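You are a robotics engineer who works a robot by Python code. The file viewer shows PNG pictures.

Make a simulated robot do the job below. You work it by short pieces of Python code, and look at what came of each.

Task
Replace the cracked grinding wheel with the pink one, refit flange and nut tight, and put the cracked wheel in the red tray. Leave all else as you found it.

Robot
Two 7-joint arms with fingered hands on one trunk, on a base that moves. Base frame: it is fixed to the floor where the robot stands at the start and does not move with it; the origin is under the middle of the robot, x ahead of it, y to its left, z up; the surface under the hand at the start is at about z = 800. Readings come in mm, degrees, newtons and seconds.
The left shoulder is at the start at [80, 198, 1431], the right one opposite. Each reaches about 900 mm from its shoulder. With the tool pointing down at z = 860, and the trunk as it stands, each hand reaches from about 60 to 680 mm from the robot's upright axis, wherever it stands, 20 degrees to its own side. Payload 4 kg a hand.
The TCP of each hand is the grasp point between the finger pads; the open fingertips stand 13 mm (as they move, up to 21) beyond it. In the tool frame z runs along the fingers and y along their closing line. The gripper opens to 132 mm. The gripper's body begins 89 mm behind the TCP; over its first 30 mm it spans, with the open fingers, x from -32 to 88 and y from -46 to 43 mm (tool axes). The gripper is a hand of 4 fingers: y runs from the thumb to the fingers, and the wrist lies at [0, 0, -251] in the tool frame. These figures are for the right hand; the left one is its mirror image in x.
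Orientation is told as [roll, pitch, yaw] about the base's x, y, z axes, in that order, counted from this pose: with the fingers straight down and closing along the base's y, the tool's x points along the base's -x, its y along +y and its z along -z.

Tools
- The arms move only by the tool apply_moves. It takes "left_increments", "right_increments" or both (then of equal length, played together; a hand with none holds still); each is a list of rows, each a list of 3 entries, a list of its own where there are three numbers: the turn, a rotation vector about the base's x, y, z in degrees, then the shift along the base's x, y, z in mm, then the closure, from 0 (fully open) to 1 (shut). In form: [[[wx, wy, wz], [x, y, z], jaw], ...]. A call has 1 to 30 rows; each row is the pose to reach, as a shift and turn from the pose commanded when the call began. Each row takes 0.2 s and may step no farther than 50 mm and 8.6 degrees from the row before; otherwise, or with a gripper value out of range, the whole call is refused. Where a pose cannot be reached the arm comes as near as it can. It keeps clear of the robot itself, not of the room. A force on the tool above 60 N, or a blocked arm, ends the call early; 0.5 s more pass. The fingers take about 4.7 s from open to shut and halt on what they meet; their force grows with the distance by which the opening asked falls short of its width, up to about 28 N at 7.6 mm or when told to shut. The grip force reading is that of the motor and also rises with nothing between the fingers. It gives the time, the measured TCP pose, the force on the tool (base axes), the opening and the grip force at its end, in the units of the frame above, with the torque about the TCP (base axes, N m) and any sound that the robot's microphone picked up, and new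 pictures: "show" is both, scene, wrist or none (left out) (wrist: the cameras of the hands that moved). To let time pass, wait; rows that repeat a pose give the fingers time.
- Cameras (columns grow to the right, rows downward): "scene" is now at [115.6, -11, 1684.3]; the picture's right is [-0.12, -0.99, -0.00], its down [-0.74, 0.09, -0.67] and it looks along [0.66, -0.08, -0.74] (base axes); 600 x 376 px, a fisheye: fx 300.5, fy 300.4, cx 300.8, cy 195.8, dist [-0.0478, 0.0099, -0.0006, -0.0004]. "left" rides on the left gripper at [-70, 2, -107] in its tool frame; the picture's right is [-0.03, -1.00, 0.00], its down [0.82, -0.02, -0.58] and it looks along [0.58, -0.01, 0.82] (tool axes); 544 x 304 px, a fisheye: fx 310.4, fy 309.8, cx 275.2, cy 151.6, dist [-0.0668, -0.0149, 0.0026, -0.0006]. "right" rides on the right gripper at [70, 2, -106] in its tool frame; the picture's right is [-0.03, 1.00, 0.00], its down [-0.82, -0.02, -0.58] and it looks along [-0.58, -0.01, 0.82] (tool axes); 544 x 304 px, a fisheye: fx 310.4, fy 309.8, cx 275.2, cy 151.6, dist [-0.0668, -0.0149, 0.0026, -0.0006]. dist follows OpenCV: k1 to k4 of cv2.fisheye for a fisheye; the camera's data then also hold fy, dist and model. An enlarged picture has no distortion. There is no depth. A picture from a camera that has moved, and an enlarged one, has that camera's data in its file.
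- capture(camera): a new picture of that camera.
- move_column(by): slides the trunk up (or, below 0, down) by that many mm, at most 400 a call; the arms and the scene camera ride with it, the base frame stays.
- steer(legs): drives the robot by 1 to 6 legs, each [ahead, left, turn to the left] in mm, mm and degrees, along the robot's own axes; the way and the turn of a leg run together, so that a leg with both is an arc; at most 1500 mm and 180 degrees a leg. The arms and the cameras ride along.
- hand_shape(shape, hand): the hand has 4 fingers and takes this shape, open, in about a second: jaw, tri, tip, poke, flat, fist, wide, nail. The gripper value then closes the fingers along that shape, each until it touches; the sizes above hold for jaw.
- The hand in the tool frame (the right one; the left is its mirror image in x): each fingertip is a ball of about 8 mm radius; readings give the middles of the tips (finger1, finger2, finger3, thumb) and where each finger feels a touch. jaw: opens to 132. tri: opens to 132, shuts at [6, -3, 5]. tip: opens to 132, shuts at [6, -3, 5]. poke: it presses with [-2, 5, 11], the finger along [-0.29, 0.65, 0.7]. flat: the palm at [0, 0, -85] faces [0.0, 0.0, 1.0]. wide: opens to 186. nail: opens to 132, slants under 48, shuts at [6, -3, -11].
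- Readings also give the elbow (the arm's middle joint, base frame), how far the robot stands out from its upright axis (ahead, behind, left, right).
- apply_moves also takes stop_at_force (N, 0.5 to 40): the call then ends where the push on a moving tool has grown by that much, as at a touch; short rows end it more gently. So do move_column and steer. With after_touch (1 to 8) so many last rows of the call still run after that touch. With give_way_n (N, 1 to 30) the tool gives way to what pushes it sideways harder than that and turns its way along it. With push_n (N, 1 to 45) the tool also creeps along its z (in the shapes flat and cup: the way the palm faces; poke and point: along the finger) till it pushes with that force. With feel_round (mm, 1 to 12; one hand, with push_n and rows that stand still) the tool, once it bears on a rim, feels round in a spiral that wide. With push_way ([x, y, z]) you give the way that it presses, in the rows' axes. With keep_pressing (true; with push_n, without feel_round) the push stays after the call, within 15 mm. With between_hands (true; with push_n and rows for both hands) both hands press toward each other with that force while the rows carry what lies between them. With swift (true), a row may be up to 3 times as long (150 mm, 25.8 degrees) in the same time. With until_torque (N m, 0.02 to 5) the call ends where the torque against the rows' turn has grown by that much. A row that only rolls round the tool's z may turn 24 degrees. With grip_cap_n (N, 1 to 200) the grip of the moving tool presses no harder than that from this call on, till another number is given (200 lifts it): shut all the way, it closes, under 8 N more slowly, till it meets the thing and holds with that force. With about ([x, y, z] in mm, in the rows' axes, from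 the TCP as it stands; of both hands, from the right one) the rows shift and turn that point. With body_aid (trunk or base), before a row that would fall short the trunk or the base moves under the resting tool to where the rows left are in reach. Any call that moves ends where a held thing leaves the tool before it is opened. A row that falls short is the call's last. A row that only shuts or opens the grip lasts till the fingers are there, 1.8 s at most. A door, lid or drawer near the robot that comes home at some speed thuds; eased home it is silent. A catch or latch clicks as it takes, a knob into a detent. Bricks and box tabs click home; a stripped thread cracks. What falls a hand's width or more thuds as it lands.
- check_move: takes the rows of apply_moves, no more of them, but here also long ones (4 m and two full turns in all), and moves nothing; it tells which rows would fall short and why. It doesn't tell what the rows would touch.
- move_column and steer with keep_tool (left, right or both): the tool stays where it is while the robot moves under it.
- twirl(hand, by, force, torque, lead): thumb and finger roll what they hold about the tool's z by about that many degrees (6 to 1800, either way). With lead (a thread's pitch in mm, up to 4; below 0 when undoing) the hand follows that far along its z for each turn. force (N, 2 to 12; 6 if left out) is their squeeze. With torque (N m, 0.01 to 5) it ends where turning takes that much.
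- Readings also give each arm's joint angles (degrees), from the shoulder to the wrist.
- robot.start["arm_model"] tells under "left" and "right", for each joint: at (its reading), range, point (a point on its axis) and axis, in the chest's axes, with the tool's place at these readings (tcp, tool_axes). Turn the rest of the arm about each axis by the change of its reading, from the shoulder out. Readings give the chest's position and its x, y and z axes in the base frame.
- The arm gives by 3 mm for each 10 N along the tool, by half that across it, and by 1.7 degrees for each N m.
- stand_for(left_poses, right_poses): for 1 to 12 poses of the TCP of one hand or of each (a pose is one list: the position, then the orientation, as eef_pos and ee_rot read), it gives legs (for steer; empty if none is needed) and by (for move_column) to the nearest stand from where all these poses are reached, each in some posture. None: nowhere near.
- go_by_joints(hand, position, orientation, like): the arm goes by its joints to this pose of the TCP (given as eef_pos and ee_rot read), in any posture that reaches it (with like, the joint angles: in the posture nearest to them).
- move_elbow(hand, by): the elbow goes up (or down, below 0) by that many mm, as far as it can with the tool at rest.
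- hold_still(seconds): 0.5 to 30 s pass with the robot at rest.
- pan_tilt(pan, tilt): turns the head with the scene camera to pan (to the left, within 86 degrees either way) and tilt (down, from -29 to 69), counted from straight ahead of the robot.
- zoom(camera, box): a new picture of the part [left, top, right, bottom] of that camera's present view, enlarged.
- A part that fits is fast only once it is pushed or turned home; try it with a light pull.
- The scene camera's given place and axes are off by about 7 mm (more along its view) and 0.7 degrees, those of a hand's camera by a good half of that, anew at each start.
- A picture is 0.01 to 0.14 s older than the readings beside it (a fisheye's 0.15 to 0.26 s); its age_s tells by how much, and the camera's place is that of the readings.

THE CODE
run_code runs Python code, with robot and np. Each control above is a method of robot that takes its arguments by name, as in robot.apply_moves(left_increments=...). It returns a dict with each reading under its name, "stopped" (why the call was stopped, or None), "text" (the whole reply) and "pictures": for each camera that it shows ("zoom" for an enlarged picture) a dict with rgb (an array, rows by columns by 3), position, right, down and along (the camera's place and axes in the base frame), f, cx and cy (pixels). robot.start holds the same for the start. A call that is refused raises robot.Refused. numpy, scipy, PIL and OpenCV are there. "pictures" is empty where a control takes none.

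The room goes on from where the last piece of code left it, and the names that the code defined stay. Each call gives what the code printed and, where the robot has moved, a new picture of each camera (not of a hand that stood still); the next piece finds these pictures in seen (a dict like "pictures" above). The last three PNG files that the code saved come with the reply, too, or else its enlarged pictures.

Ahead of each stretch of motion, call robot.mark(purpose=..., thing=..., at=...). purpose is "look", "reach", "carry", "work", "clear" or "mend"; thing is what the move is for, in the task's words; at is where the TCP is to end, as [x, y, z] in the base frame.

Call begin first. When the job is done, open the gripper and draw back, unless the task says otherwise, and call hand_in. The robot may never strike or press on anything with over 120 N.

Request:
begin()

```text
The code runs in /workdir/runs/start0.
time_s: 0.0
left_eef_pos: [386.7, 39.9, 1021.4]
left_ee_rot: [0.0, 0.1, 0.1]
left_ft_force: [0.1, -1.3, -0.1]
left_moment: [-0.01, 0.02, 0.0]
left_opening: 131.8
left_grasp_force: 0.0
left_shape: jaw
left_fingertips: [[-17.9, 73.9, 5.4], [18.2, 74.4, 4.4], [17.9, -74.6, 5.7], [-18.0, -74.0, 4.8]]
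left_joint angles: [-27.3, -25.5, 61.8, 81.1, 108.3, 161.3, -134.5]
left_elbow: [129.6, 172.2, 1164.6]
right_eef_pos: [353.9, -294.4, 985.2]
right_ee_rot: [0.0, 0.2, 0.0]
right_ft_force: [0.4, 0.8, -0.8]
right_moment: [-0.03, 0.01, 0.0]
right_opening: 131.8
right_grasp_force: 0.0
right_shape: jaw
right_fingertips: [[17.6, 74.2, 5.1], [-18.4, 73.8, 5.1], [-18.0, -73.3, 4.6], [17.9, -74.2, 5.0]]
right_joint angles: [19.3, -42.7, 67.2, 84.9, 54.6, -140.9, -54.7]
right_elbow: [68.6, -194.4, 1168.1]
trunk travel left (down, up): [-840.0, 0.0]
robot x, y, heading: [1.9, 0.8, 0.1]
stands out: [481.0, 275.0, 307.0, 376.0]
chest position: [1.1, -1.6, 1431.6]
chest axes: [[1.0, 0.0, -0.0011], [0.0, 1.0, 0.0005], [0.0011, -0.0005, 1.0]]
head pan, tilt: [-7.0, 47.9]
at 0 s; pictures: scene, right, left
```

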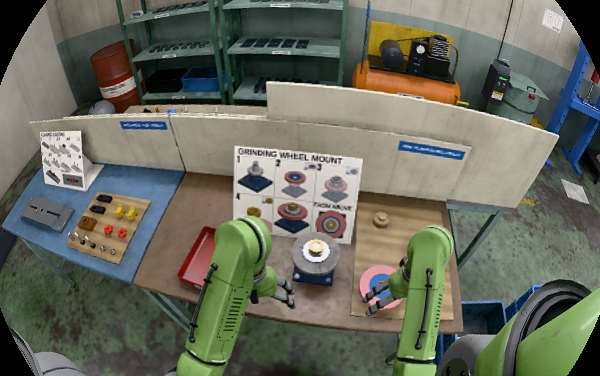

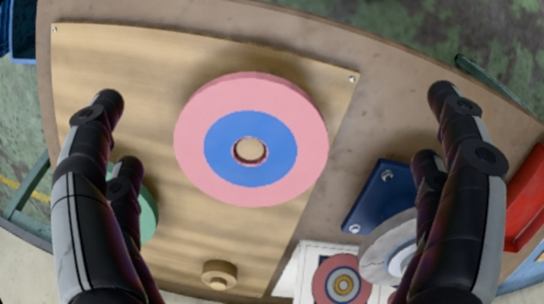

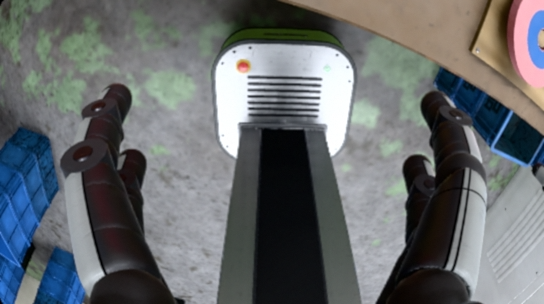

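```python
from PIL import Image
print(robot.start.keys())
for k,v in robot.start['pictures'].items():
    print(k,{a:b for a,b in v.items() if a!='rgb'})
def save(p,name):
    Image.fromarray(np.asarray(p['rgb']).astype(np.uint8)).save(name)
z1=robot.zoom(camera='scene',box=[225,135,375,250]);save(z1['pictures']['zoom'],'z1.png')
z2=robot.zoom(camera='scene',box=[275,220,355,295]);save(z2['pictures']['zoom'],'z2.png')
z3=robot.zoom(camera='scene',box=[340,190,470,330]);save(z3['pictures']['zoom'],'z3.png')
print(z1['text'])
print({a:b for a,b in z1['pictures']['zoom'].items() if a!='rgb'}, z1['pictures']['zoom']['rgb'].shape)
print(robot.start['arm_model'])
```

```text
dict_keys(['stopped', 'text', 'time_s', 'left_eef_pos', 'left_ee_rot', 'left_ft_force', 'left_moment', 'left_opening', 'left_grasp_force', 'left_shape', 'left_fingertips', 'left_joint angles', 'left_elbow', 'right_eef_pos', 'right_ee_rot', 'right_ft_force', 'right_moment', 'right_opening', 'right_grasp_force', 'right_shape', 'right_fingertips', 'right_joint angles', 'right_elbow', 'trunk travel left (down, up)', 'robot x, y, heading', 'stands out', 'chest position', 'chest axes', 'head pan, tilt', 'pictures', 'arm_model'])
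scene {'position': array([ 115.6,  -11. , 1684.3]), 'right': array([-1.220e-01, -9.925e-01, -3.000e-04]), 'down': array([-0.7372,  0.0908, -0.6695]), 'along': array([ 0.6646, -0.0814, -0.7428]), 'f': 300.5, 'cx': 300.8, 'cy': 195.8, 'fy': 300.4, 'dist': array([-0.0478,  0.0099, -0.0006, -0.0004]), 'model': 'fisheye', 'age_s': 0.188}
right {'position': array([ 286. , -291.6, 1093.3]), 'right': array([ 2.640e-02,  9.997e-01, -7.000e-04]), 'down': array([ 0.8164, -0.0212,  0.5772]), 'along': array([ 0.5769, -0.0158, -0.8166]), 'f': 310.4, 'cx': 275.2, 'cy': 151.6, 'fy': 309.8, 'dist': array([-0.0668, -0.0149,  0.0026, -0.0006]), 'model': 'fisheye', 'age_s': 0.176}
left {'position': array([ 456. ,   42.7, 1127.4]), 'right': array([ 2.370e-02, -9.997e-01, -1.000e-04]), 'down': array([-0.816 , -0.0194,  0.5777]), 'along': array([-0.5775, -0.0136, -0.8163]), 'f': 310.4, 'cx': 275.2, 'cy': 151.6, 'fy': 309.8, 'dist': array([-0.0668, -0.0149,  0.0026, -0.0006]), 'model': 'fisheye', 'age_s': 0.209}
3.84 times; it has an f, cx and cy of its own
{'position': array([ 115.6,  -11. , 1684.3]), 'right': array([-1.220e-01, -9.925e-01, -3.000e-04]), 'down': array([-0.7372,  0.0908, -0.6695]), 'along': array([ 0.6646, -0.0814, -0.7428]), 'f': 1154.1, 'cx': 302.9, 'cy': 313.3, 'age_s': 0.188} (600, 600, 3)
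{'left': {'at': [-27.27, -25.46, 61.77, 81.08, 108.26, 161.26, -134.47], 'range': [[-107.0, 107.0], [-66.0, 124.0], [-26.0, 95.0], [2.0, 147.0], [-164.0, 164.0], [-164.0, 164.0], [-172.0, 172.0]], 'point': [[78.3, 198.2, 100.2], [78.4, 198.2, 0.1], [14.4, 231.2, -151.6], [128.7, 172.3, -265.4], [220.5, 125.0, -252.4], [384.2, 40.6, -156.8], [384.2, 40.6, -226.8]], 'axis': [[-0.0011, 0.0005, 1.0], [-0.4582, -0.8889, -0.0001], [-0.4582, -0.8889, -0.0001], [-0.4582, -0.8889, -0.0001], [-0.7888, 0.4067, -0.461], [-0.6072, 0.6181, 0.4992], [-0.0011, 0.0004, 1.0]], 'slides': [False, False, False, False, False, False, False], 'tcp': [384.4, 40.5, -408.1], 'tool_axes': [[-1.0, -0.0001, -0.0011], [-0.0001, 1.0, -0.0004], [0.0011, -0.0004, -1.0]]}, 'right': {'at': [19.33, -42.65, 67.15, 84.92, 54.63, -140.94, -54.7], 'range': [[-107.0, 107.0], [-66.0, 124.0], [-26.0, 95.0], [2.0, 147.0], [-164.0, 164.0], [-164.0, 164.0], [-172.0, 172.0]], 'point': [[78.3, -196.8, 100.4], [78.4, -196.9, 0.3], [-28.8, -159.3, -123.3], [68.0, -193.2, -261.1], [166.2, -227.7, -262.5], [350.8, -292.4, -193.3], [350.8, -292.5, -263.3]], 'axis': [[0.0011, -0.0005, -1.0], [-0.331, -0.9436, 0.0001], [-0.331, -0.9436, 0.0001], [-0.331, -0.9436, 0.0001], [0.8896, -0.312, 0.3335], [0.5013, -0.707, -0.4988], [0.0013, -0.001, -1.0]], 'slides': [False, False, False, False, False, False, False], 'tcp': [351.1, -292.7, -444.6], 'tool_axes': [[-1.0, -0.0003, -0.0013], [-0.0003, 1.0, -0.001], [0.0013, -0.001, -1.0]]}}
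at 0 s; pictures: z1.png, z2.png, z3.png
```

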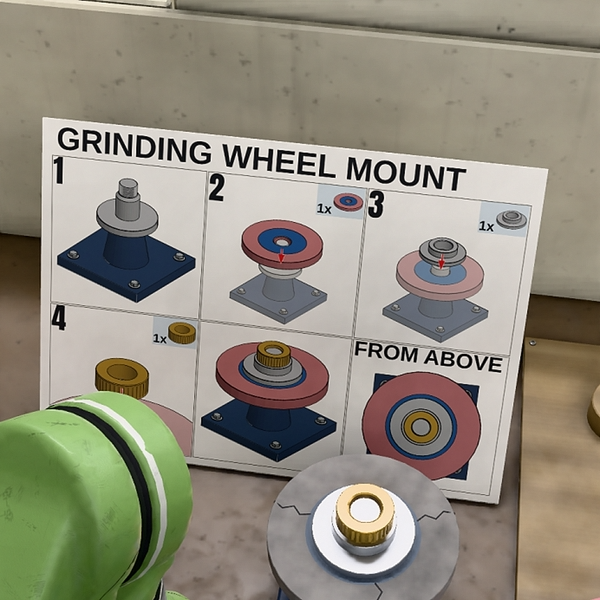

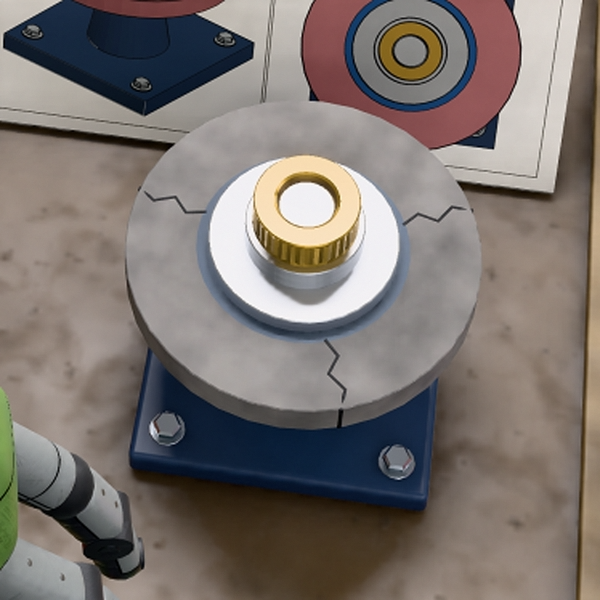

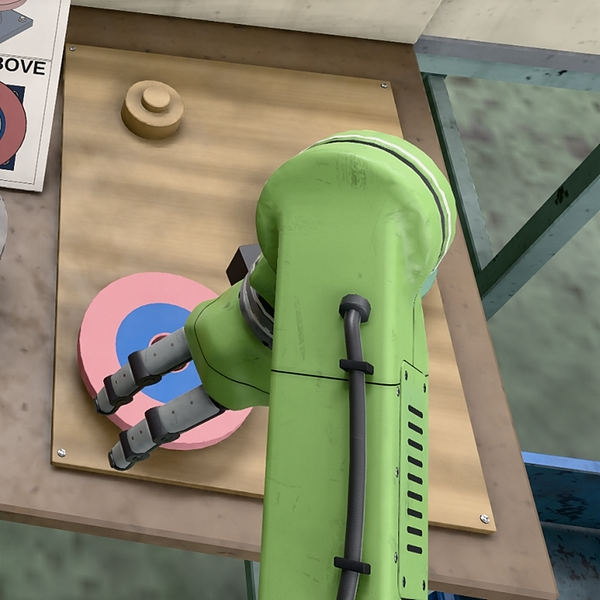

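```python
z4=robot.zoom(camera='scene',box=[165,205,265,305]);save(z4['pictures']['zoom'],'z1.png')
z5=robot.zoom(camera='right',box=[160,50,345,235]);save(z5['pictures']['zoom'],'z2.png')
z6=robot.zoom(camera='right',box=[300,140,464,304]);save(z6['pictures']['zoom'],'z3.png')
for z in (z2,z3,z4,z5,z6):
    print({a:b for a,b in z['pictures']['zoom'].items() if a!='rgb'}, z['pictures']['zoom']['rgb'].shape)
```

```text
{'position': array([ 115.6,  -11. , 1684.3]), 'right': array([-1.220e-01, -9.925e-01, -3.000e-04]), 'down': array([-0.7372,  0.0908, -0.6695]), 'along': array([ 0.6646, -0.0814, -0.7428]), 'f': 2134.3, 'cx': 192.1, 'cy': -158.8, 'age_s': 0.188} (600, 600, 3)
{'position': array([ 115.6,  -11. , 1684.3]), 'right': array([-1.220e-01, -9.925e-01, -3.000e-04]), 'down': array([-0.7372,  0.0908, -0.6695]), 'along': array([ 0.6646, -0.0814, -0.7428]), 'f': 1026.1, 'cx': -131.5, 'cy': 22.4, 'age_s': 0.188} (600, 600, 3)
{'position': array([ 115.6,  -11. , 1684.3]), 'right': array([-1.220e-01, -9.925e-01, -3.000e-04]), 'down': array([-0.7372,  0.0908, -0.6695]), 'along': array([ 0.6646, -0.0814, -0.7428]), 'f': 1496.3, 'cx': 779.1, 'cy': -36.6, 'age_s': 0.188} (600, 600, 3)
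{'position': array([ 286. , -291.6, 1093.3]), 'right': array([ 2.640e-02,  9.997e-01, -7.000e-04]), 'down': array([ 0.8164, -0.0212,  0.5772]), 'along': array([ 0.5769, -0.0158, -0.8166]), 'f': 823.7, 'cx': 343.0, 'cy': 300.8, 'age_s': 0.176} (544, 544, 3)
{'position': array([ 286. , -291.6, 1093.3]), 'right': array([ 2.640e-02,  9.997e-01, -7.000e-04]), 'down': array([ 0.8164, -0.0212,  0.5772]), 'along': array([ 0.5769, -0.0158, -0.8166]), 'f': 714.5, 'cx': -57.5, 'cy': 44.5, 'age_s': 0.176} (544, 544, 3)
at 0 s; pictures: z1.png, z2.png, z3.png
```

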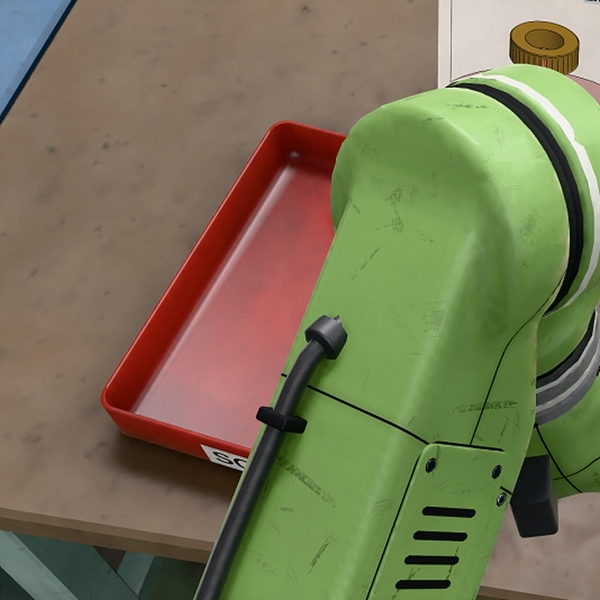

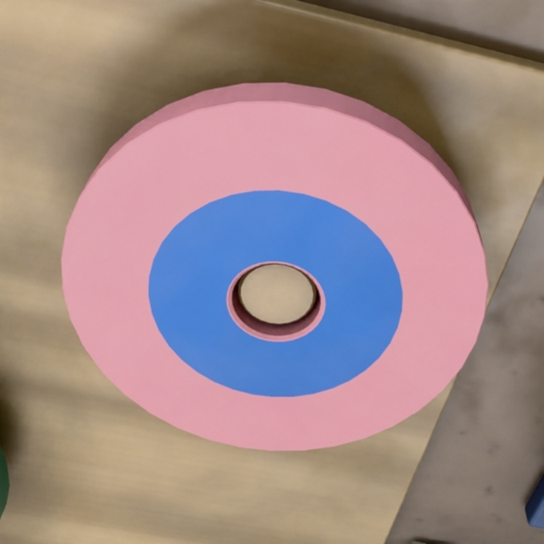

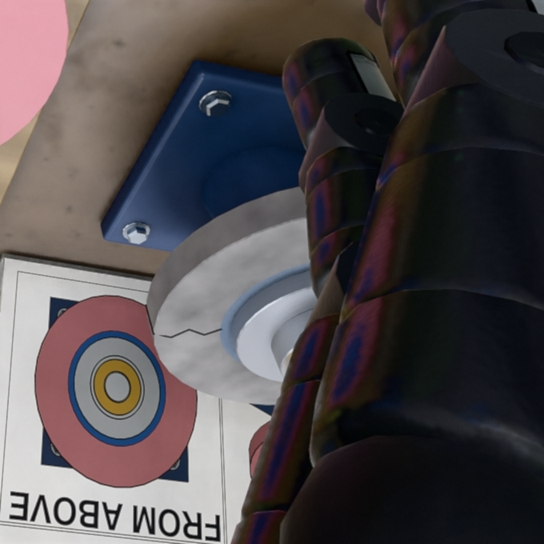

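```python
import cv2
from scipy.spatial.transform import Rotation as Rot
from scipy.optimize import least_squares
np.set_printoptions(precision=1,suppress=True)
def ray(p,u,v):
    if p.get('model')=='fisheye':
        K=np.array([[p['f'],0,p['cx']],[0,p['fy'],p['cy']],[0,0,1.]])
        x,y=cv2.fisheye.undistortPoints(np.array([[[u,v]]],float),K,np.array(p['dist'],float))[0,0]
    else:
        x=(u-p['cx'])/p['f'];y=(v-p['cy'])/p['f']
    d=x*np.array(p['right'])+y*np.array(p['down'])+np.array(p['along'])
    return np.array(p['position'],float),d/np.linalg.norm(d)
def proj(p,P):
    P=np.atleast_2d(P)-np.array(p['position'])
    c=np.stack([P@p['right'],P@p['down'],P@p['along']],1)
    if p.get('model')=='fisheye':
        r=np.hypot(c[:,0],c[:,1]);th=np.arctan2(r,c[:,2]);k=p['dist']
        td=th*(1+k[0]*th**2+k[1]*th**4+k[2]*th**6+k[3]*th**8)
        return np.stack([p['f']*td*c[:,0]/r+p['cx'],p['fy']*td*c[:,1]/r+p['cy']],1)
    return np.stack([p['f']*c[:,0]/c[:,2]+p['cx'],p['f']*c[:,1]/c[:,2]+p['cy']],1)
def onz(p,u,v,z):
    o,d=ray(p,u,v);return o+d*(z-o[2])/d[2]
def tri(*obs):
    A=np.zeros((3,3));b=np.zeros(3);rs=[]
    for p,u,v in obs:
        o,d=ray(p,u,v);M=np.eye(3)-np.outer(d,d);A+=M;b+=M@o;rs.append((o,M))
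    X=np.linalg.solve(A,b)
    return X,[round(float(np.linalg.norm(M@(X-o))),1) for o,M in rs]
Z=lambda z:z['pictures']['zoom']
S0=robot.start['pictures']['scene'];R0=robot.start['pictures']['right']
print('screw1',tri((Z(z3),62,453),(R0,353,79)))
print('screw2',tri((Z(z3),485,519),(R0,55,29)))
print('peg',tri((Z(z3),155,97),(R0,218,284)))
print('bolt',tri((Z(z2),397,459),(Z(z6),214,106)))
print('crack',tri((Z(z2),473,210),(Z(z6),158,336)))
print('crack in',tri((Z(z2),403,224),(Z(z6),221,330)))
print('pink centre',tri((Z(z3),168,352),(Z(z5),276,301)))
za=robot.zoom(camera='scene',box=[352,258,412,318]);save(Z(za),'z1.png')
zb=robot.zoom(camera='scene',box=[295,230,337,272]);save(Z(zb),'z2.png')
zc=robot.zoom(camera='right',box=[100,160,260,304]);save(Z(zc),'z3.png')
```

```text
screw1 (array([ 405.9, -212.1,  791.6]), [0.6, 0.6])
screw2 (array([ 302.6, -511.4,  844.7]), [2.7, 2.7])
peg (array([ 737.6, -394.9,  833.2]), [5.1, 5.1])
bolt (array([ 531.6, -153.9,  803.1]), [2.6, 2.6])
crack (array([ 598.5, -194.6,  892.9]), [3.1, 3.1])
crack in (array([ 597.3, -163.8,  890.5]), [3.6, 3.6])
pink centre (array([ 469.2, -320.1,  828. ]), [4.1, 4.1])
at 0 s; pictures: z1.png, z2.png, z3.png
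```

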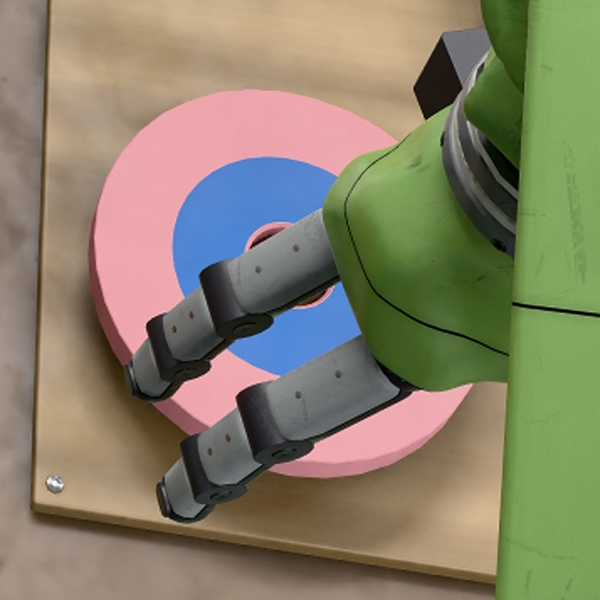

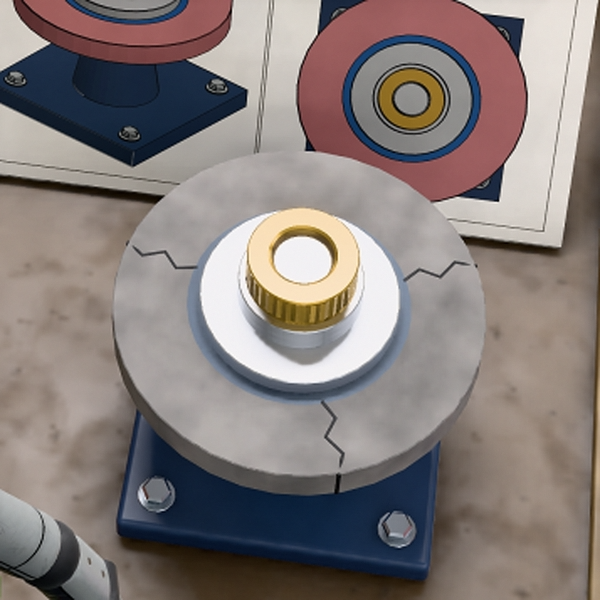

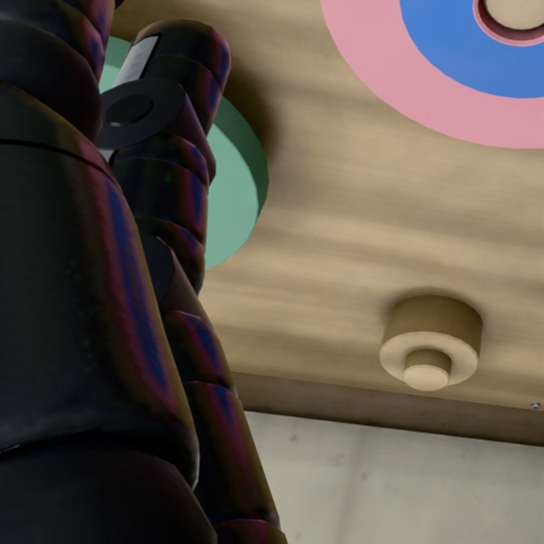

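```python
def circ(p,pts,z):
    P=np.array([onz(p,u,v,z)[:2] for u,v in pts])
    A=np.c_[2*P,np.ones(len(P))];s=np.linalg.lstsq(A,(P**2).sum(1),rcond=None)[0]
    r=np.sqrt(s[2]+s[0]**2+s[1]**2)
    return s[:2],round(2*r,1),round(float(np.std(np.linalg.norm(P-s[:2],axis=1))),2)
B=Z(zb)
print('wheel',circ(B,[(113,315),(300,151),(485,320),(338,476),(133,246),(470,263),(170,428)],890))
print('flange',circ(B,[(200,295),(400,297),(300,384),(240,225),(370,232)],897))
for z in (915,925,935): print('nut',z,circ(B,[(248,255),(358,257),(303,208),(303,304)],z))
print('hub',circ(B,[(239,285),(364,287),(302,336)],910))
P5=Z(z5)
for z in (825,835,845):
    print('pink',z,circ(P5,[(62,270),(487,290),(275,100),(280,451)],z),circ(P5,[(149,288),(403,296),(275,190),(278,397)],z),circ(P5,[(232,300),(321,302),(276,263),(276,336)],z))
    print(' scene',circ(Z(za),[(94,235),(262,89),(300,463),(130,140),(380,127),(455,400)],z))
T=Z(z4)
for u,v in [(278,120),(100,403),(345,135),(255,448)]:print('tray',onz(T,u,v,820))
for u,v in [(117,527),(428,568)]:print('plate',onz(B,u,v,800))
for u,v in [(135,283),(463,330),(447,202),(187,173)]:print('table',onz(S0,u,v,790))
for u,v in [(499,503),(190,466)]:print('poster',onz(Z(z1),u,v,790))
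print('poster corner',tri((Z(z1),499,503),(Z(z6),3,256)))
print('poster E',tri((Z(z1),497,363),(Z(z6),20,505)))
```

```text
wheel (array([ 587.6, -116.4]), np.float64(150.9), 0.93)
flange (array([ 589.5, -117.2]), np.float64(81.9), 0.52)
nut 915 (array([ 595.9, -118.4]), np.float64(44.6), 0.24)
nut 925 (array([ 589.7, -117. ]), np.float64(44.1), 0.23)
nut 935 (array([ 583.4, -115.6]), np.float64(43.5), 0.23)
hub (array([ 587.2, -116.6]), np.float64(50.2), 0.0)
pink 825 (array([ 475.1, -323.5]), np.float64(167.8), 0.09) (array([ 475.7, -323.4]), np.float64(100.9), 0.07) (array([ 474.8, -323.3]), np.float64(35.6), 0.04)
 scene (array([ 467.2, -318.1]), np.float64(155.3), 0.84)
pink 835 (array([ 468.1, -322.3]), np.float64(161.6), 0.09) (array([ 468.7, -322.2]), np.float64(97.1), 0.07) (array([ 467.8, -322.1]), np.float64(34.2), 0.04)
 scene (array([ 463.1, -314.5]), np.float64(153.5), 0.83)
pink 845 (array([ 461. , -321.1]), np.float64(155.3), 0.08) (array([ 461.6, -321. ]), np.float64(93.3), 0.07) (array([ 460.7, -320.9]), np.float64(32.9), 0.04)
 scene (array([ 459. , -310.9]), np.float64(151.7), 0.82)
tray [783.7 266.  820. ]
tray [578.8 353.1 820. ]
tray [764.7 217.8 820. ]
tray [537.7 255.3 820. ]
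plate [544.9 -35.5 800. ]
plate [ 510.9 -162.1  800. ]
table [567.6 537.7 790. ]
table [ 254.8 -570.   790. ]
table [ 802.6 -732.   790. ]
table [1119.3  391.7  790. ]
poster [ 663.7 -257.5  790. ]
poster [738.4  18.8 790. ]
poster corner (array([ 664.6, -260. ,  792.5]), [3.5, 3.5])
poster E (array([ 728.6, -257.7,  913.8]), [2.7, 2.7])
at 0 s; pictures: none, as the robot has not moved
```

```python
st=robot.start
rp=np.array(st['right_eef_pos']);lp=np.array(st['left_eef_pos'])
d=(np.array([583,-125,930])-rp).tolist()
for sgn in (1,-1):
    rows=[[[0,0,0],d,0.3]]+[[[0,0,sgn*a],d,0.3] for a in range(60,300,10)]
    r=robot.check_move(right_increments=rows);print(r['text'][:900]);print('--')
d=(np.array([583,-125,890])-lp).tolist()
print(robot.check_move(left_increments=[[[0,0,0],d,0.3]])['text'])
print(robot.stand_for(left_poses=[[583,-125,890,0,0,0],[645,210,820,0,0,0]],right_poses=[[583,-125,890,0,0,0],[455,-320,843,0,0,0]])['text'])
print('green',circ(Z(zc),[(225,135),(250,170),(258,205),(245,242),(210,267)],853))
print('peg',onz(Z(zc),427,377,848))
print('step4',onz(Z(z1),120,400,870))
```

```text
right hand would fall short: row 10, 11, 12, 13, 14, 15, 16, 17, 18, 19, 20, 21, 22, 23, 24, 25 (row 10: joint 7 at its end (1 is at the shoulder); short by 0.0 mm and 4.0 degrees; another posture of the arm reaches the last pose; with body_aid the robot looks for a place from which the rows are in reach)
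right fingertips at the last pose, as now bent (base frame): [[645.0, -81.0, 925.0], [657.0, -115.0, 925.0], [518.0, -166.0, 925.0], [506.0, -132.0, 925.0]]
--
right hand would fall short: row 19, 20, 21, 22, 23, 24, 25 (row 19: joint 4, 7 at its end (1 is at the shoulder); short by 1.0 mm and 5.0 degrees; another posture of the arm reaches the last pose; with body_aid the robot looks for a place from which the rows are in reach)
right fingertips at the last pose, as now bent (base frame): [[506.0, -115.0, 925.0], [518.0, -82.0, 925.0], [657.0, -132.0, 925.0], [645.0, -166.0, 925.0]]
--
left hand would fall short: row 1 (row 1: the arm is stretched; short by 18.0 mm and 0.0 degrees; the last pose is in reach with the trunk moved by -50.0 mm; with body_aid the robot looks for a place from which the rows are in reach)
left fingertips at the last pose, as now bent (base frame): [[600.0, -51.0, 886.0], [564.0, -51.0, 886.0], [564.0, -199.0, 886.0], [600.0, -199.0, 886.0]]
legs: [[150.0, 0.0, 0.0]]
by: -100.0
green (array([ 544.9, -520.2]), np.float64(146.2), 0.08)
peg [ 722.6 -394.3  848. ]
step4 [761.   73.9 870. ]
at 0 s; pictures: scene
```

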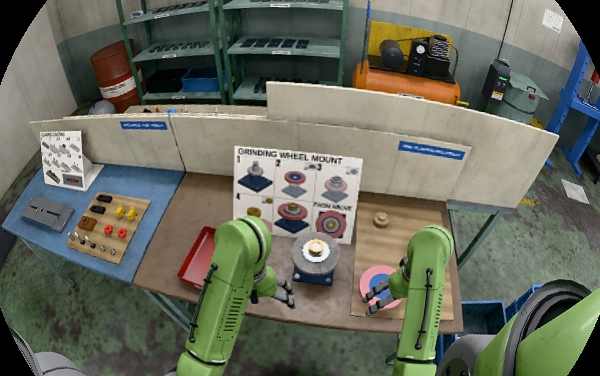

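```python
last=dict(robot.start)
JAW={'left':0.0,'right':0.0}
def upd(r):
    for k,v in r.items():
        if k not in('pictures',): last[k]=v
    return r
def pos(h): return np.array(last[h+'_eef_pos'],float)
def rot(h): return np.array(last[h+'_ee_rot'],float)
def brief(r,h):
    print('t',r.get('time_s'),'stop',r['stopped'],'| pos',r[h+'_eef_pos'],'rot',r[h+'_ee_rot'],'F',r[h+'_ft_force'],'M',[round(float(x),2) for x in r[h+'_moment']],'open',r[h+'_opening'],'grip',r[h+'_grasp_force'],'j7',r[h+'_joint angles'][6], [ (k,v) for k,v in r.items() if 'sound' in k or 'heard' in k or 'touch' in k or 'mean' in k])
def mkrows(wps,j0,step=40,astep=8.0,n=None,ease=True):
    # wps: list of (rotvec deg, shift, jaw) relative to call start; smooth-timed polyline
    W=np.array([[0,0,0,0,0,0,j0]]+[list(w)+list(s)+[j] for w,s,j in wps],float)
    L=[max(np.linalg.norm(b[3:6]-a[3:6])/step,np.linalg.norm(b[:3]-a[:3])/astep,1e-3) for a,b in zip(W[:-1],W[1:])]
    C=np.r_[0,np.cumsum(L)]
    if n is None: n=int(np.ceil(C[-1]+(1 if ease else 0)))
    w=np.ones(n)
    if ease and n>2: w[0]=w[-1]=0.5
    s=np.cumsum(w)/w.sum()*C[-1]
    X=np.stack([np.interp(s,C,W[:,k]) for k in range(7)],1)
    return [[x[:3].tolist(),x[3:6].tolist(),float(np.clip(x[6],0,1))] for x in X]
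def mv(h,rows,quiet=False,**kw):
    r=upd(robot.apply_moves(**{h+'_increments':rows},**kw));JAW[h]=rows[-1][2]
    if not quiet: brief(r,h)
    return r
def rel(h,wps,step=40,astep=8.0,n=None,hold=0,**kw):
    rows=mkrows(wps,JAW[h],step,astep,n);rows+= [rows[-1]]*hold
    return mv(h,rows,**kw)
tgt=np.array([535,-160,1005.])
robot.mark(purpose='reach',thing='nut',at=[583,-125,935])
r=rel('right',[([0,0,20],tgt-pos('right'),0.0)])
print(r['text'])
R1=robot.capture(camera='right')['pictures']['right']
print(proj(R1,[[583,-125,915],[761,74,870]]))
```

```text
t 2.0 stop None | pos [533.5, -158.5, 1004.4] rot [0.0, 0.0, 19.9] F [-0.4, -0.7, 0.7] M [-0.02, 0.0, -0.04] open 131.8 grip 0.0 j7 -53.0 []
time_s: 2.0
left_eef_pos: [384.9, 40.4, 1021.6]
left_ee_rot: [0.0, 0.1, 0.1]
left_ft_force: [1.1, 0.5, 0.0]
left_moment: [0.0, 0.0, 0.01]
left_opening: 131.8
left_grasp_force: 0.1
left_shape: jaw
left_fingertips: [[-17.9, 73.9, 5.4], [18.2, 74.4, 4.4], [17.9, -74.6, 5.7], [-18.0, -74.0, 4.8]]
left_joint angles: [-27.3, -25.8, 62.1, 81.2, 108.1, 161.4, -134.5]
left_elbow: [126.4, 173.4, 1163.4]
right_eef_pos: [533.5, -158.5, 1004.4]
right_ee_rot: [0.0, 0.0, 19.9]
right_ft_force: [-0.4, -0.7, 0.7]
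right_moment: [-0.02, 0.0, -0.04]
right_opening: 131.8
right_grasp_force: 0.0
right_shape: jaw
right_fingertips: [[17.6, 74.2, 5.1], [-18.4, 73.8, 5.1], [-18.0, -73.3, 4.6], [17.9, -74.2, 5.0]]
right_joint angles: [-5.0, -2.7, 59.5, 50.6, 51.9, -137.2, -53.0]
right_elbow: [232.5, -186.5, 1202.4]
right joints allow a turn about the tool's z of: [240.0, -140.0]
trunk travel left (down, up): [-840.0, 0.0]
robot x, y, heading: [1.9, 0.8, 0.1]
stands out: [595.0, 275.0, 307.0, 275.0]
chest position: [2.3, -0.7, 1430.3]
chest axes: [[1.0, 0.0, -0.0015], [0.0, 1.0, 0.0003], [0.0015, -0.0003, 1.0]]
head pan, tilt: [-7.0, 47.9]
[[297.9 136.3]
 [379.3 256.4]]
at 2 s; pictures: scene, right
```

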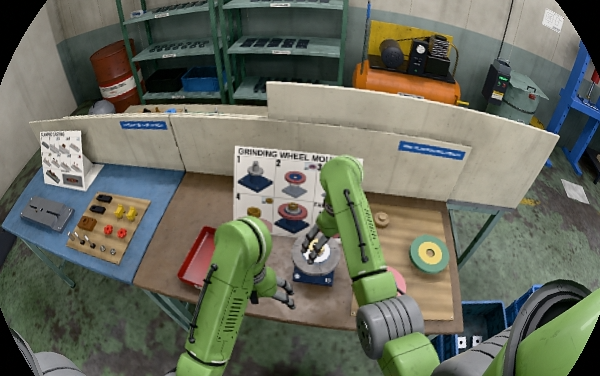

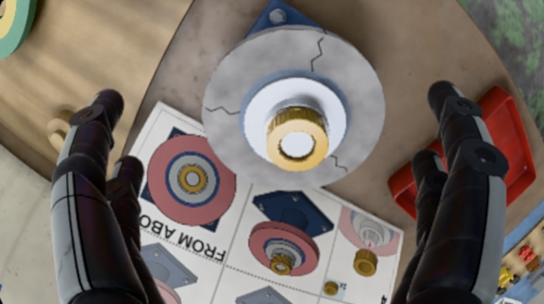

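```python
a1=Z(robot.zoom(camera='right',box=[195,10,395,210]));save(a1,'z1.png')
a2=Z(robot.zoom(camera='right',box=[235,62,355,182]));save(a2,'z2.png')
a3=Z(robot.zoom(camera='right',box=[305,190,419,304]));Image.fromarray(a3['rgb'][::-1,::-1]).save('z3.png')
```

```text
at 2 s; pictures: z1.png, z2.png, z3.png
```

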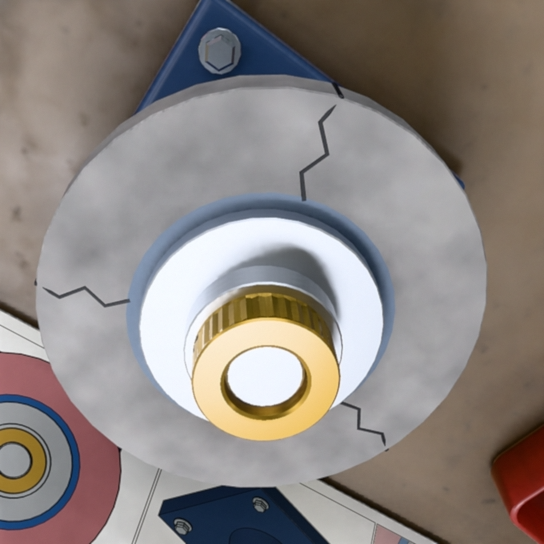

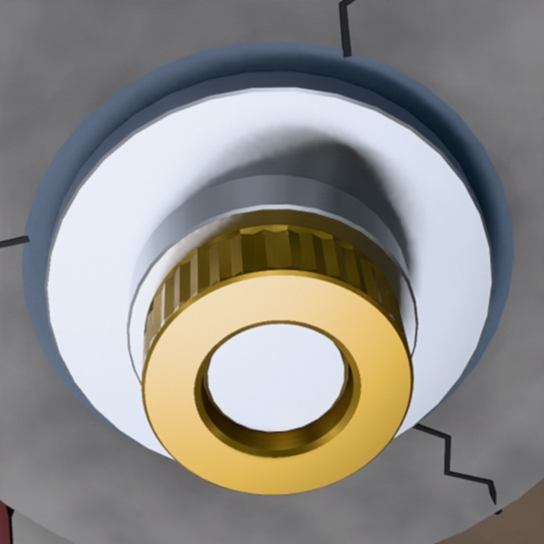

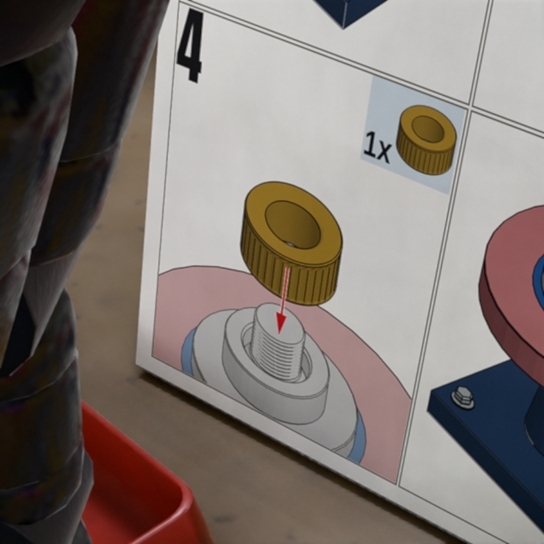

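```python
from scipy import ndimage as ndi
def edgefit(p,c,z,D,win=5,angs=None,sign=0,n=120):
    # refine a horizontal circle (centre c, dia D at height z) by edge search; returns pixel points
    img=np.asarray(p['rgb'],float)
    if angs is None: angs=np.linspace(0,360,n,endpoint=False)
    out=[]
    for a in np.radians(angs):
        e=np.array([np.cos(a),np.sin(a),0])
        P=np.r_[c,z]+e*D/2
        q=proj(p,P)[0];nv=proj(p,P+e)[0]-q;nv/=np.linalg.norm(nv)
        ts=np.arange(-win,win+.01,0.25);pts=q+ts[:,None]*nv
        if pts.min()<1 or pts[:,0].max()>img.shape[1]-2 or pts[:,1].max()>img.shape[0]-2: continue
        prof=np.stack([ndi.map_coordinates(img[...,k],[pts[:,1],pts[:,0]],order=1) for k in range(3)],1)
        g=np.linalg.norm(ndi.gaussian_filter1d(prof,3,axis=0,order=1,mode='nearest'),axis=1)
        i=g.argmax()
        if 1<i<len(ts)-2 and g[i]>1.0: out.append(pts[i])
    return np.array(out)
def rcirc(p,pts,z):
    P=np.array([onz(p,u,v,z)[:2] for u,v in pts])
    c,D,_=circ(p,pts,z)
    s=least_squares(lambda x:np.linalg.norm(P-x[:2],axis=1)-x[2],np.r_[c,D/2],loss='cauchy',f_scale=0.15)
    return s.x[:2],round(float(2*s.x[2]),2),round(float(np.median(np.abs(s.fun))),2)
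wp=[(37,290),(265,87),(487,275),(270,487),(387,446),(120,445),(95,155),(440,160)]
c,D,_=circ(a1,wp,900);w1=edgefit(a1,c,900,D,4)
for z in (890,900,905,910,915):print('wheel',z,rcirc(a1,w1,z))
def zfor(p,pts,cen):
    f=lambda z:circ(p,pts,z[0])[0]-cen
    z=least_squares(f,[920.]).x[0];return round(z,1),circ(p,pts,z)
zw=least_squares(lambda z:rcirc(a1,w1,z[0])[1]-150,[900.],diff_step=1e-2).x[0]
cen=rcirc(a1,w1,zw)[0];print(zw,cen)
feat={'blotter':[(22,260),(275,43),(512,235),(90,110),(440,92),(60,385)],
'flange top':[(47,285),(275,88),(492,270),(110,143),(420,135),(100,410),(450,392)],
'hub top':[(128,330),(275,205),(418,325),(170,238),(375,238)],
'nut top':[(142,385),(277,271),(413,378),(278,494)],
'nut bore':[(195,390),(361,386),(277,321),(278,457)],
'stud top':[(208,372),(346,368),(278,431),(228,413),(328,410)]}
for k,v in feat.items():print(k,zfor(a2,v,cen))
def zat(p,u,v,cen,R):
    o,d=ray(p,u,v);a=d[:2]@d[:2];b=2*d[:2]@(o[:2]-cen);c=((o[:2]-cen)**2).sum()-R*R
    t=(-b-np.sqrt(b*b-4*a*c))/2/a;return round(o[2]+t*d[2],1)
print('hub bottom',zat(a2,274,175,cen,25),'hub top',zat(a2,274,205,cen,25),'nut bottom',zat(a2,275,225,cen,22),'nut top',zat(a2,276,270,cen,22),'fl bot',zat(a2,272,72,cen,40),'fl top',zat(a2,272,88,cen,40),'wheel bot',zat(a1,265,74,cen,75))
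```

```text
wheel 890 (array([ 584. , -125.4]), 156.4, 0.13)
wheel 900 (array([ 578.9, -127.9]), 149.42, 0.12)
wheel 905 (array([ 576.3, -129.1]), 145.92, 0.12)
wheel 910 (array([ 573.7, -130.4]), 142.43, 0.12)
wheel 915 (array([ 571.2, -131.6]), 138.94, 0.12)
899.1557704566374 [ 579.3 -127.7]
blotter (np.float64(900.3), (array([ 579.3, -127.6]), np.float64(90.6), 0.39))
flange top (np.float64(907.0), (array([ 579.3, -127.6]), np.float64(80.1), 0.46))
hub top (np.float64(919.1), (array([ 579.3, -127.8]), np.float64(50.1), 0.33))
nut top (np.float64(935.7), (array([ 579.3, -127.8]), np.float64(43.8), 0.04))
nut bore (np.float64(936.4), (array([ 579.3, -127.7]), np.float64(26.8), 0.04))
stud top (np.float64(931.6), (array([ 579.2, -127.5]), np.float64(22.7), 0.14))
hub bottom 908.4 hub top 919.6 nut bottom 920.8 nut top 935.6 fl bot 900.6 fl top 907.6 wheel bot 883.4
at 2 s; pictures: none, as the robot has not moved
```

```python
AX=np.array([579.3,-127.7])
robot.mark(purpose='reach',thing='nut',at=[579.3,-127.7,934])
d=np.r_[AX,980]-pos('right')
rows=mkrows([([0,0,-230],d,0.53)],JAW['right'],n=29)
print(robot.check_move(right_increments=rows)['text'])
r=mv('right',rows);print(r['text'])
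R2=robot.capture(camera='right')['pictures']['right']
q=proj(R2,[[579.3,-127.7,915]])[0];print(q)
b1=Z(robot.zoom(camera='right',box=[int(q[0]-110),0,int(q[0]+110),220]));save(b1,'z1.png')
```

```text
every row is in reach
right fingertips at the last pose, as now bent (base frame): [[558.0, -201.0, 976.0], [527.0, -183.0, 976.0], [600.0, -55.0, 976.0], [632.0, -73.0, 976.0]]
t 8.9 stop None | pos [580.5, -129.1, 982.4] rot [-0.2, -0.3, 150.1] F [-0.1, 0.0, -0.3] M [0.01, -0.02, -0.02] open 62.5 grip 0.1 j7 162.7 []
time_s: 8.9
left_eef_pos: [386.5, 39.3, 1021.6]
left_ee_rot: [0.0, 0.1, 0.1]
left_ft_force: [-1.3, -0.1, 0.8]
left_moment: [0.03, 0.01, -0.02]
left_opening: 131.8
left_grasp_force: 0.1
left_shape: jaw
left_fingertips: [[-17.9, 73.9, 5.4], [18.2, 74.4, 4.4], [17.9, -74.6, 5.7], [-18.0, -74.0, 4.8]]
left_joint angles: [-27.3, -26.4, 63.5, 80.4, 107.5, 162.1, -135.2]
left_elbow: [128.0, 174.2, 1160.7]
right_eef_pos: [580.5, -129.1, 982.4]
right_ee_rot: [-0.2, -0.3, 150.1]
right_ft_force: [-0.1, 0.0, -0.3]
right_moment: [0.01, -0.02, -0.02]
right_opening: 62.5
right_grasp_force: 0.1
right_shape: jaw
right_fingertips: [[18.2, 40.1, 4.0], [-17.0, 38.8, 5.6], [-18.0, -39.5, 5.2], [17.7, -38.8, 4.5]]
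right_joint angles: [-7.9, 9.3, 73.0, 7.1, 35.0, -108.6, 162.7]
right_elbow: [275.3, -169.7, 1272.8]
right joints allow a turn about the tool's z of: [10.0, -350.0]
trunk travel left (down, up): [-840.0, 0.0]
robot x, y, heading: [1.9, 0.8, 0.1]
stands out: [667.0, 275.0, 308.0, 275.0]
chest position: [2.5, 0.0, 1427.2]
chest axes: [[1.0, 0.0, -0.0021], [0.0, 1.0, 0.0001], [0.0021, -0.0001, 1.0]]
head pan, tilt: [-7.0, 47.9]
[275.8  78.8]
at 9 s; pictures: scene, right, z1.png
```

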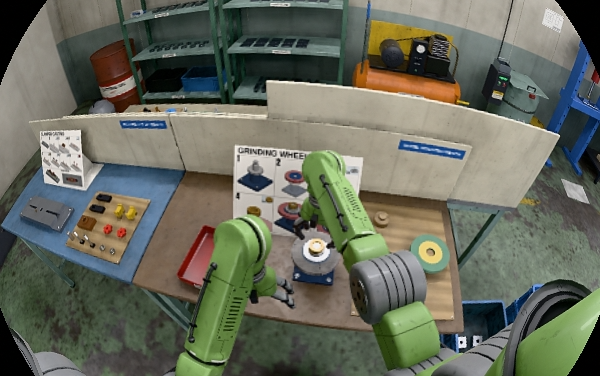

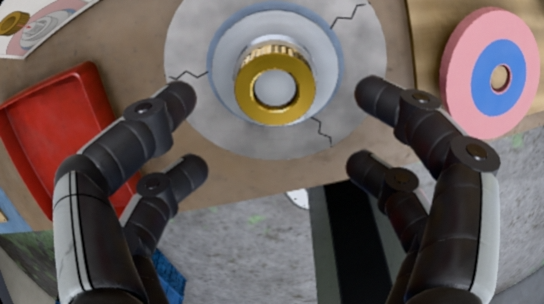

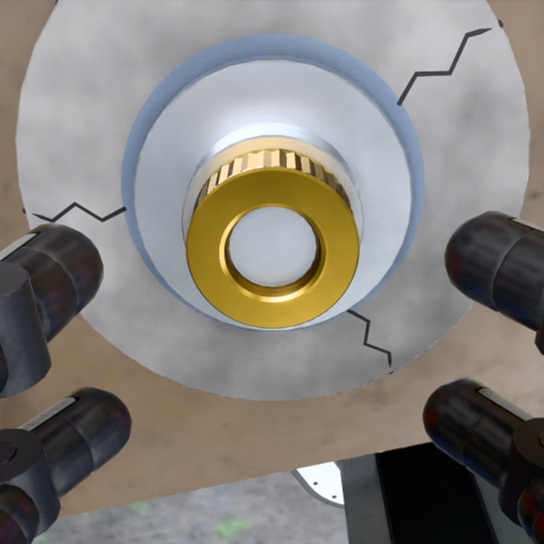

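```python
def fit(p,c,z,D,win=6,angs=None,it=2):
    for i in range(it):
        pts=edgefit(p,np.array(c),z,D,win if i==0 else 3,angs)
        c,D,res=rcirc(p,pts,z)
    return c,D,res,len(pts)
print('b1 nut',circ(b1,[(186,250),(273,167),(359,248),(273,328)],935.5))
print('b1 bore',circ(b1,[(219,253),(326,252),(272,203),(272,302)],935.5))
print('b1 blot',circ(b1,[(122,195),(272,34),(426,190),(160,85),(398,100)],899.5))
print('b1 wheel',circ(b1,[(17,140),(529,140),(275,401),(130,358),(420,358),(45,10),(492,10)],899.5))
for nm,p in(('a1',a1),('b1',b1)):
    c0=AX if nm=='a1' else circ(b1,[(186,250),(273,167),(359,248),(273,328)],935.5)[0]
    print(nm,[ (np.round(x[0],2).tolist(),)+x[1:] for x in (fit(p,c0,935.5,44,3),fit(p,c0,899.5,150),fit(p,c0,899.5,90))])
b2=Z(robot.zoom(camera='right',box=[404,2,544,142]));save(b2,'z2.png')
b3=Z(robot.zoom(camera='right',box=[0,50,180,230]));save(b3,'z3.png')
s2=Z(robot.zoom(camera='scene',box=[280,212,350,282]));save(s2,'z1.png')
```

```text
b1 nut (array([ 580.4, -127.9]), np.float64(44.6), 0.02)
b1 bore (array([ 580.1, -127.8]), np.float64(27.6), 0.03)
b1 blot (array([ 580.1, -128.1]), np.float64(91.6), 0.16)
b1 wheel (array([ 581.1, -128.3]), np.float64(152.5), 0.69)
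a1 [([579.31, -127.93], 44.04, 0.1, 120), ([579.11, -127.74], 149.77, 0.11, 118), ([579.4, -127.65], 90.11, 0.08, 104)]
b1 [([580.44, -127.89], 44.87, 0.03, 120), ([581.19, -128.4], 151.72, 0.11, 77), ([580.9, -128.13], 91.19, 0.08, 118)]
at 9 s; pictures: z2.png, z3.png, z1.png
```

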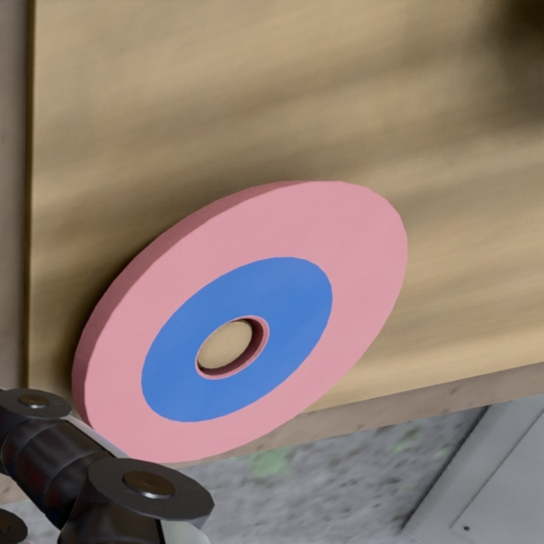

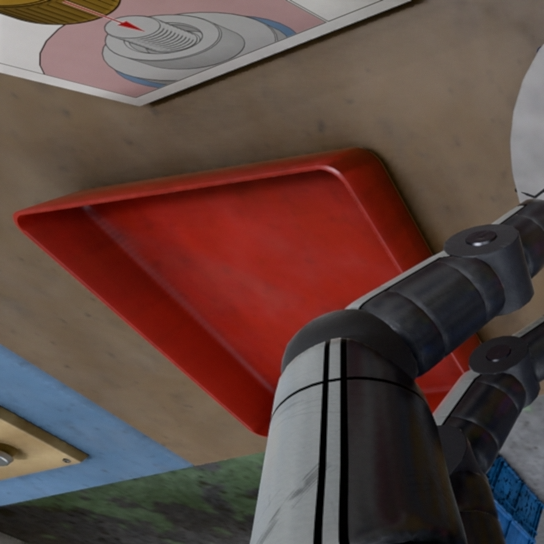

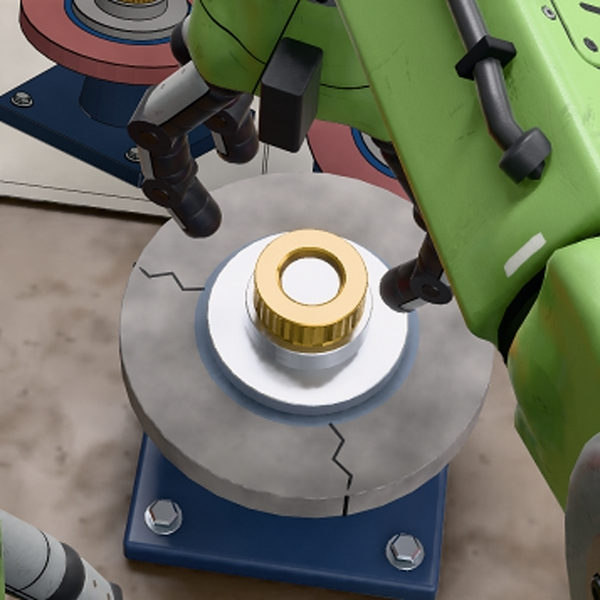

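```python
CMD={'right':np.array([580.8,-129.2,980.6]),'left':np.array([386.2,39.9,1021.5])}
YAW={'right':-210.0,'left':0.0}
def goto(h,wps,step=40,astep=8.0,n=None,hold=0,**kw):
    # wps: list of (xyz, yaw, jaw) absolute (commanded)
    W=[([0,0,y-YAW[h]],np.array(p,float)-CMD[h],j) for p,y,j in wps]
    r=rel(h,W,step,astep,n,hold,**kw)
    if r['stopped'] is None:
        CMD[h]=np.array(wps[-1][0],float);YAW[h]=wps[-1][1]
    else:
        CMD[h]=pos(h);y=rot(h)[2];YAW[h]=y+360*round(((YAW[h]+wps[-1][1])/2-y)/360)
    return r
def extra(r):
    print('\n'.join(l for l in r['text'].split('\n') if not any(l.startswith(k) for k in('left_eef','left_ee_','left_ft','left_mom','left_open','left_grasp','left_shape','left_joint','left_elbow','right_eef','right_ee_','right_ft','right_mom','right_open','right_grasp','right_shape','right_elbow','time_s','trunk','robot x','stands','chest','head'))))
AX=np.array([580.6,-128.4])
r=goto('right',[([*AX,934.5],-210,0.62)],step=15)
r=goto('right',[([*AX,934.5],-210,1.0)],n=1,hold=2);extra(r)
```

```text
t 10.4 stop None | pos [579.0, -127.6, 935.9] rot [-0.1, -0.3, 150.2] F [-0.2, -0.1, -0.3] M [-0.03, 0.0, 0.0] open 49.3 grip 0.2 j7 160.1 []
t 12.7 stop None | pos [578.5, -128.0, 935.0] rot [-0.1, -0.3, 150.2] F [-2.9, 1.3, 0.1] M [0.02, -0.02, 0.08] open 26.4 grip 27.7 j7 160.0 [('left_mean force', [0.07, 0.02, 0.0]), ('right_mean force', [-0.97, 0.43, 0.14]), ('right_touch', [[16.3, 16.7, 3.8], [-14.0, 12.3, 5.9], [-13.3, -13.6, 6.4], [17.2, -16.8, 3.9]])]
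left_mean force: [0.07, 0.02, 0.0]
left_fingertips: [[-17.9, 73.9, 5.4], [18.2, 74.4, 4.4], [17.9, -74.6, 5.7], [-18.0, -74.0, 4.8]]
right_mean force: [-0.97, 0.43, 0.14]
right_fingertips: [[17.8, 19.3, 4.0], [-17.8, 12.9, 3.3], [-18.1, -15.2, 4.2], [19.5, -20.9, 3.9]]
right_touch: [[16.3, 16.7, 3.8], [-14.0, 12.3, 5.9], [-13.3, -13.6, 6.4], [17.2, -16.8, 3.9]]
right_joint angles: [-8.0, 9.9, 64.9, 10.4, 32.4, -103.0, 160.0]
right joints allow a turn about the tool's z of: [10.0, -340.0]
at 13 s; pictures: scene, right
```

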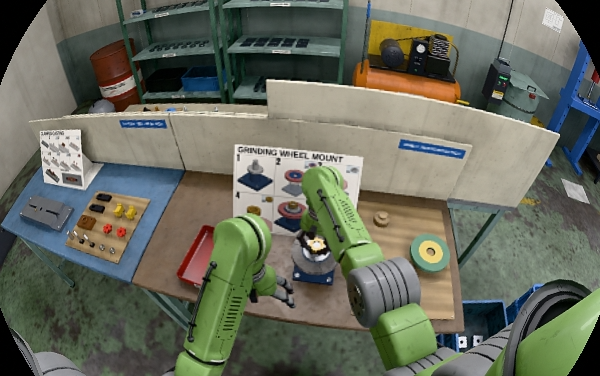

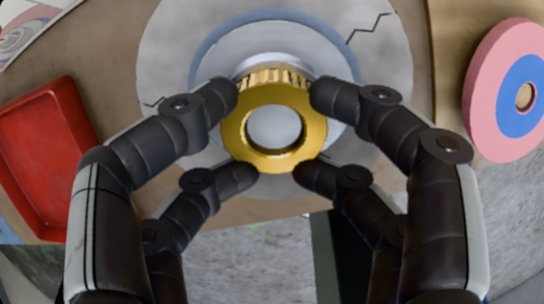

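```python
def Rtool(rpy):
    return Rot.from_euler('xyz',rpy,degrees=True).as_matrix()@np.diag([-1.,1,-1])
def totool(h,P): return Rtool(rot(h)).T@(np.array(P)-pos(h))
def fitD(p,c,z,D,win=6,angs=None):
    # centre and height of a level circle of known diameter
    c=np.array(c,float)
    for i in range(3):
        pts=edgefit(p,c,z,D,win if i==0 else 4,angs)
        c,Dm,res=rcirc(p,pts,z)
        o=np.array(p['position']);P=o+(np.r_[c,z]-o)*D/Dm;c=P[:2];z=P[2]
    return P,res,len(pts)
def draw(p,circs,name):
    im=np.ascontiguousarray(np.asarray(p['rgb']).astype(np.uint8)).copy()
    for P,D in circs:
        a=np.linspace(0,2*np.pi,48,endpoint=False)
        for u,v in proj(p,np.array(P)+np.c_[np.cos(a),np.sin(a),0*a]*D/2): cv2.circle(im,(int(round(u)),int(round(v))),1,(255,0,0),-1)
    Image.fromarray(im).save(name)
def touchc(r,h):
    P=np.array(r[h+'_touch'],float)[:,:2]
    A=np.c_[2*P,np.ones(len(P))];s=np.linalg.lstsq(A,(P**2).sum(1),rcond=None)[0]
    return s[:2],np.sqrt(s[2]+s[0]**2+s[1]**2),pos(h)+Rtool(rot(h))@np.r_[s[:2],5]
print(touchc(r,'right'))
c1=Z(robot.zoom(camera='right',box=[185,40,365,220]))
print(c1['position'],totool('right',c1['position']))
f=fitD(c1,AX,937,44,10);print(f,totool('right',f[0]))
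draw(c1,[(f[0],44),(f[0],27)],'z1.png')
s3=Z(robot.zoom(camera='scene',box=[285,215,345,275]));save(s3,'z2.png')
```

```text
(array([ 3.4, -0.3]), np.float64(21.421352582313474), array([ 581.6, -129.4,  930. ]))
[ 638.4 -162.9 1042.5] [  68.8    0.3 -107.9]
(array([ 581.7, -128.3,  935.7]), 0.05, 88) [ 2.9 -1.3 -0.7]
at 13 s; pictures: z1.png, z2.png
```

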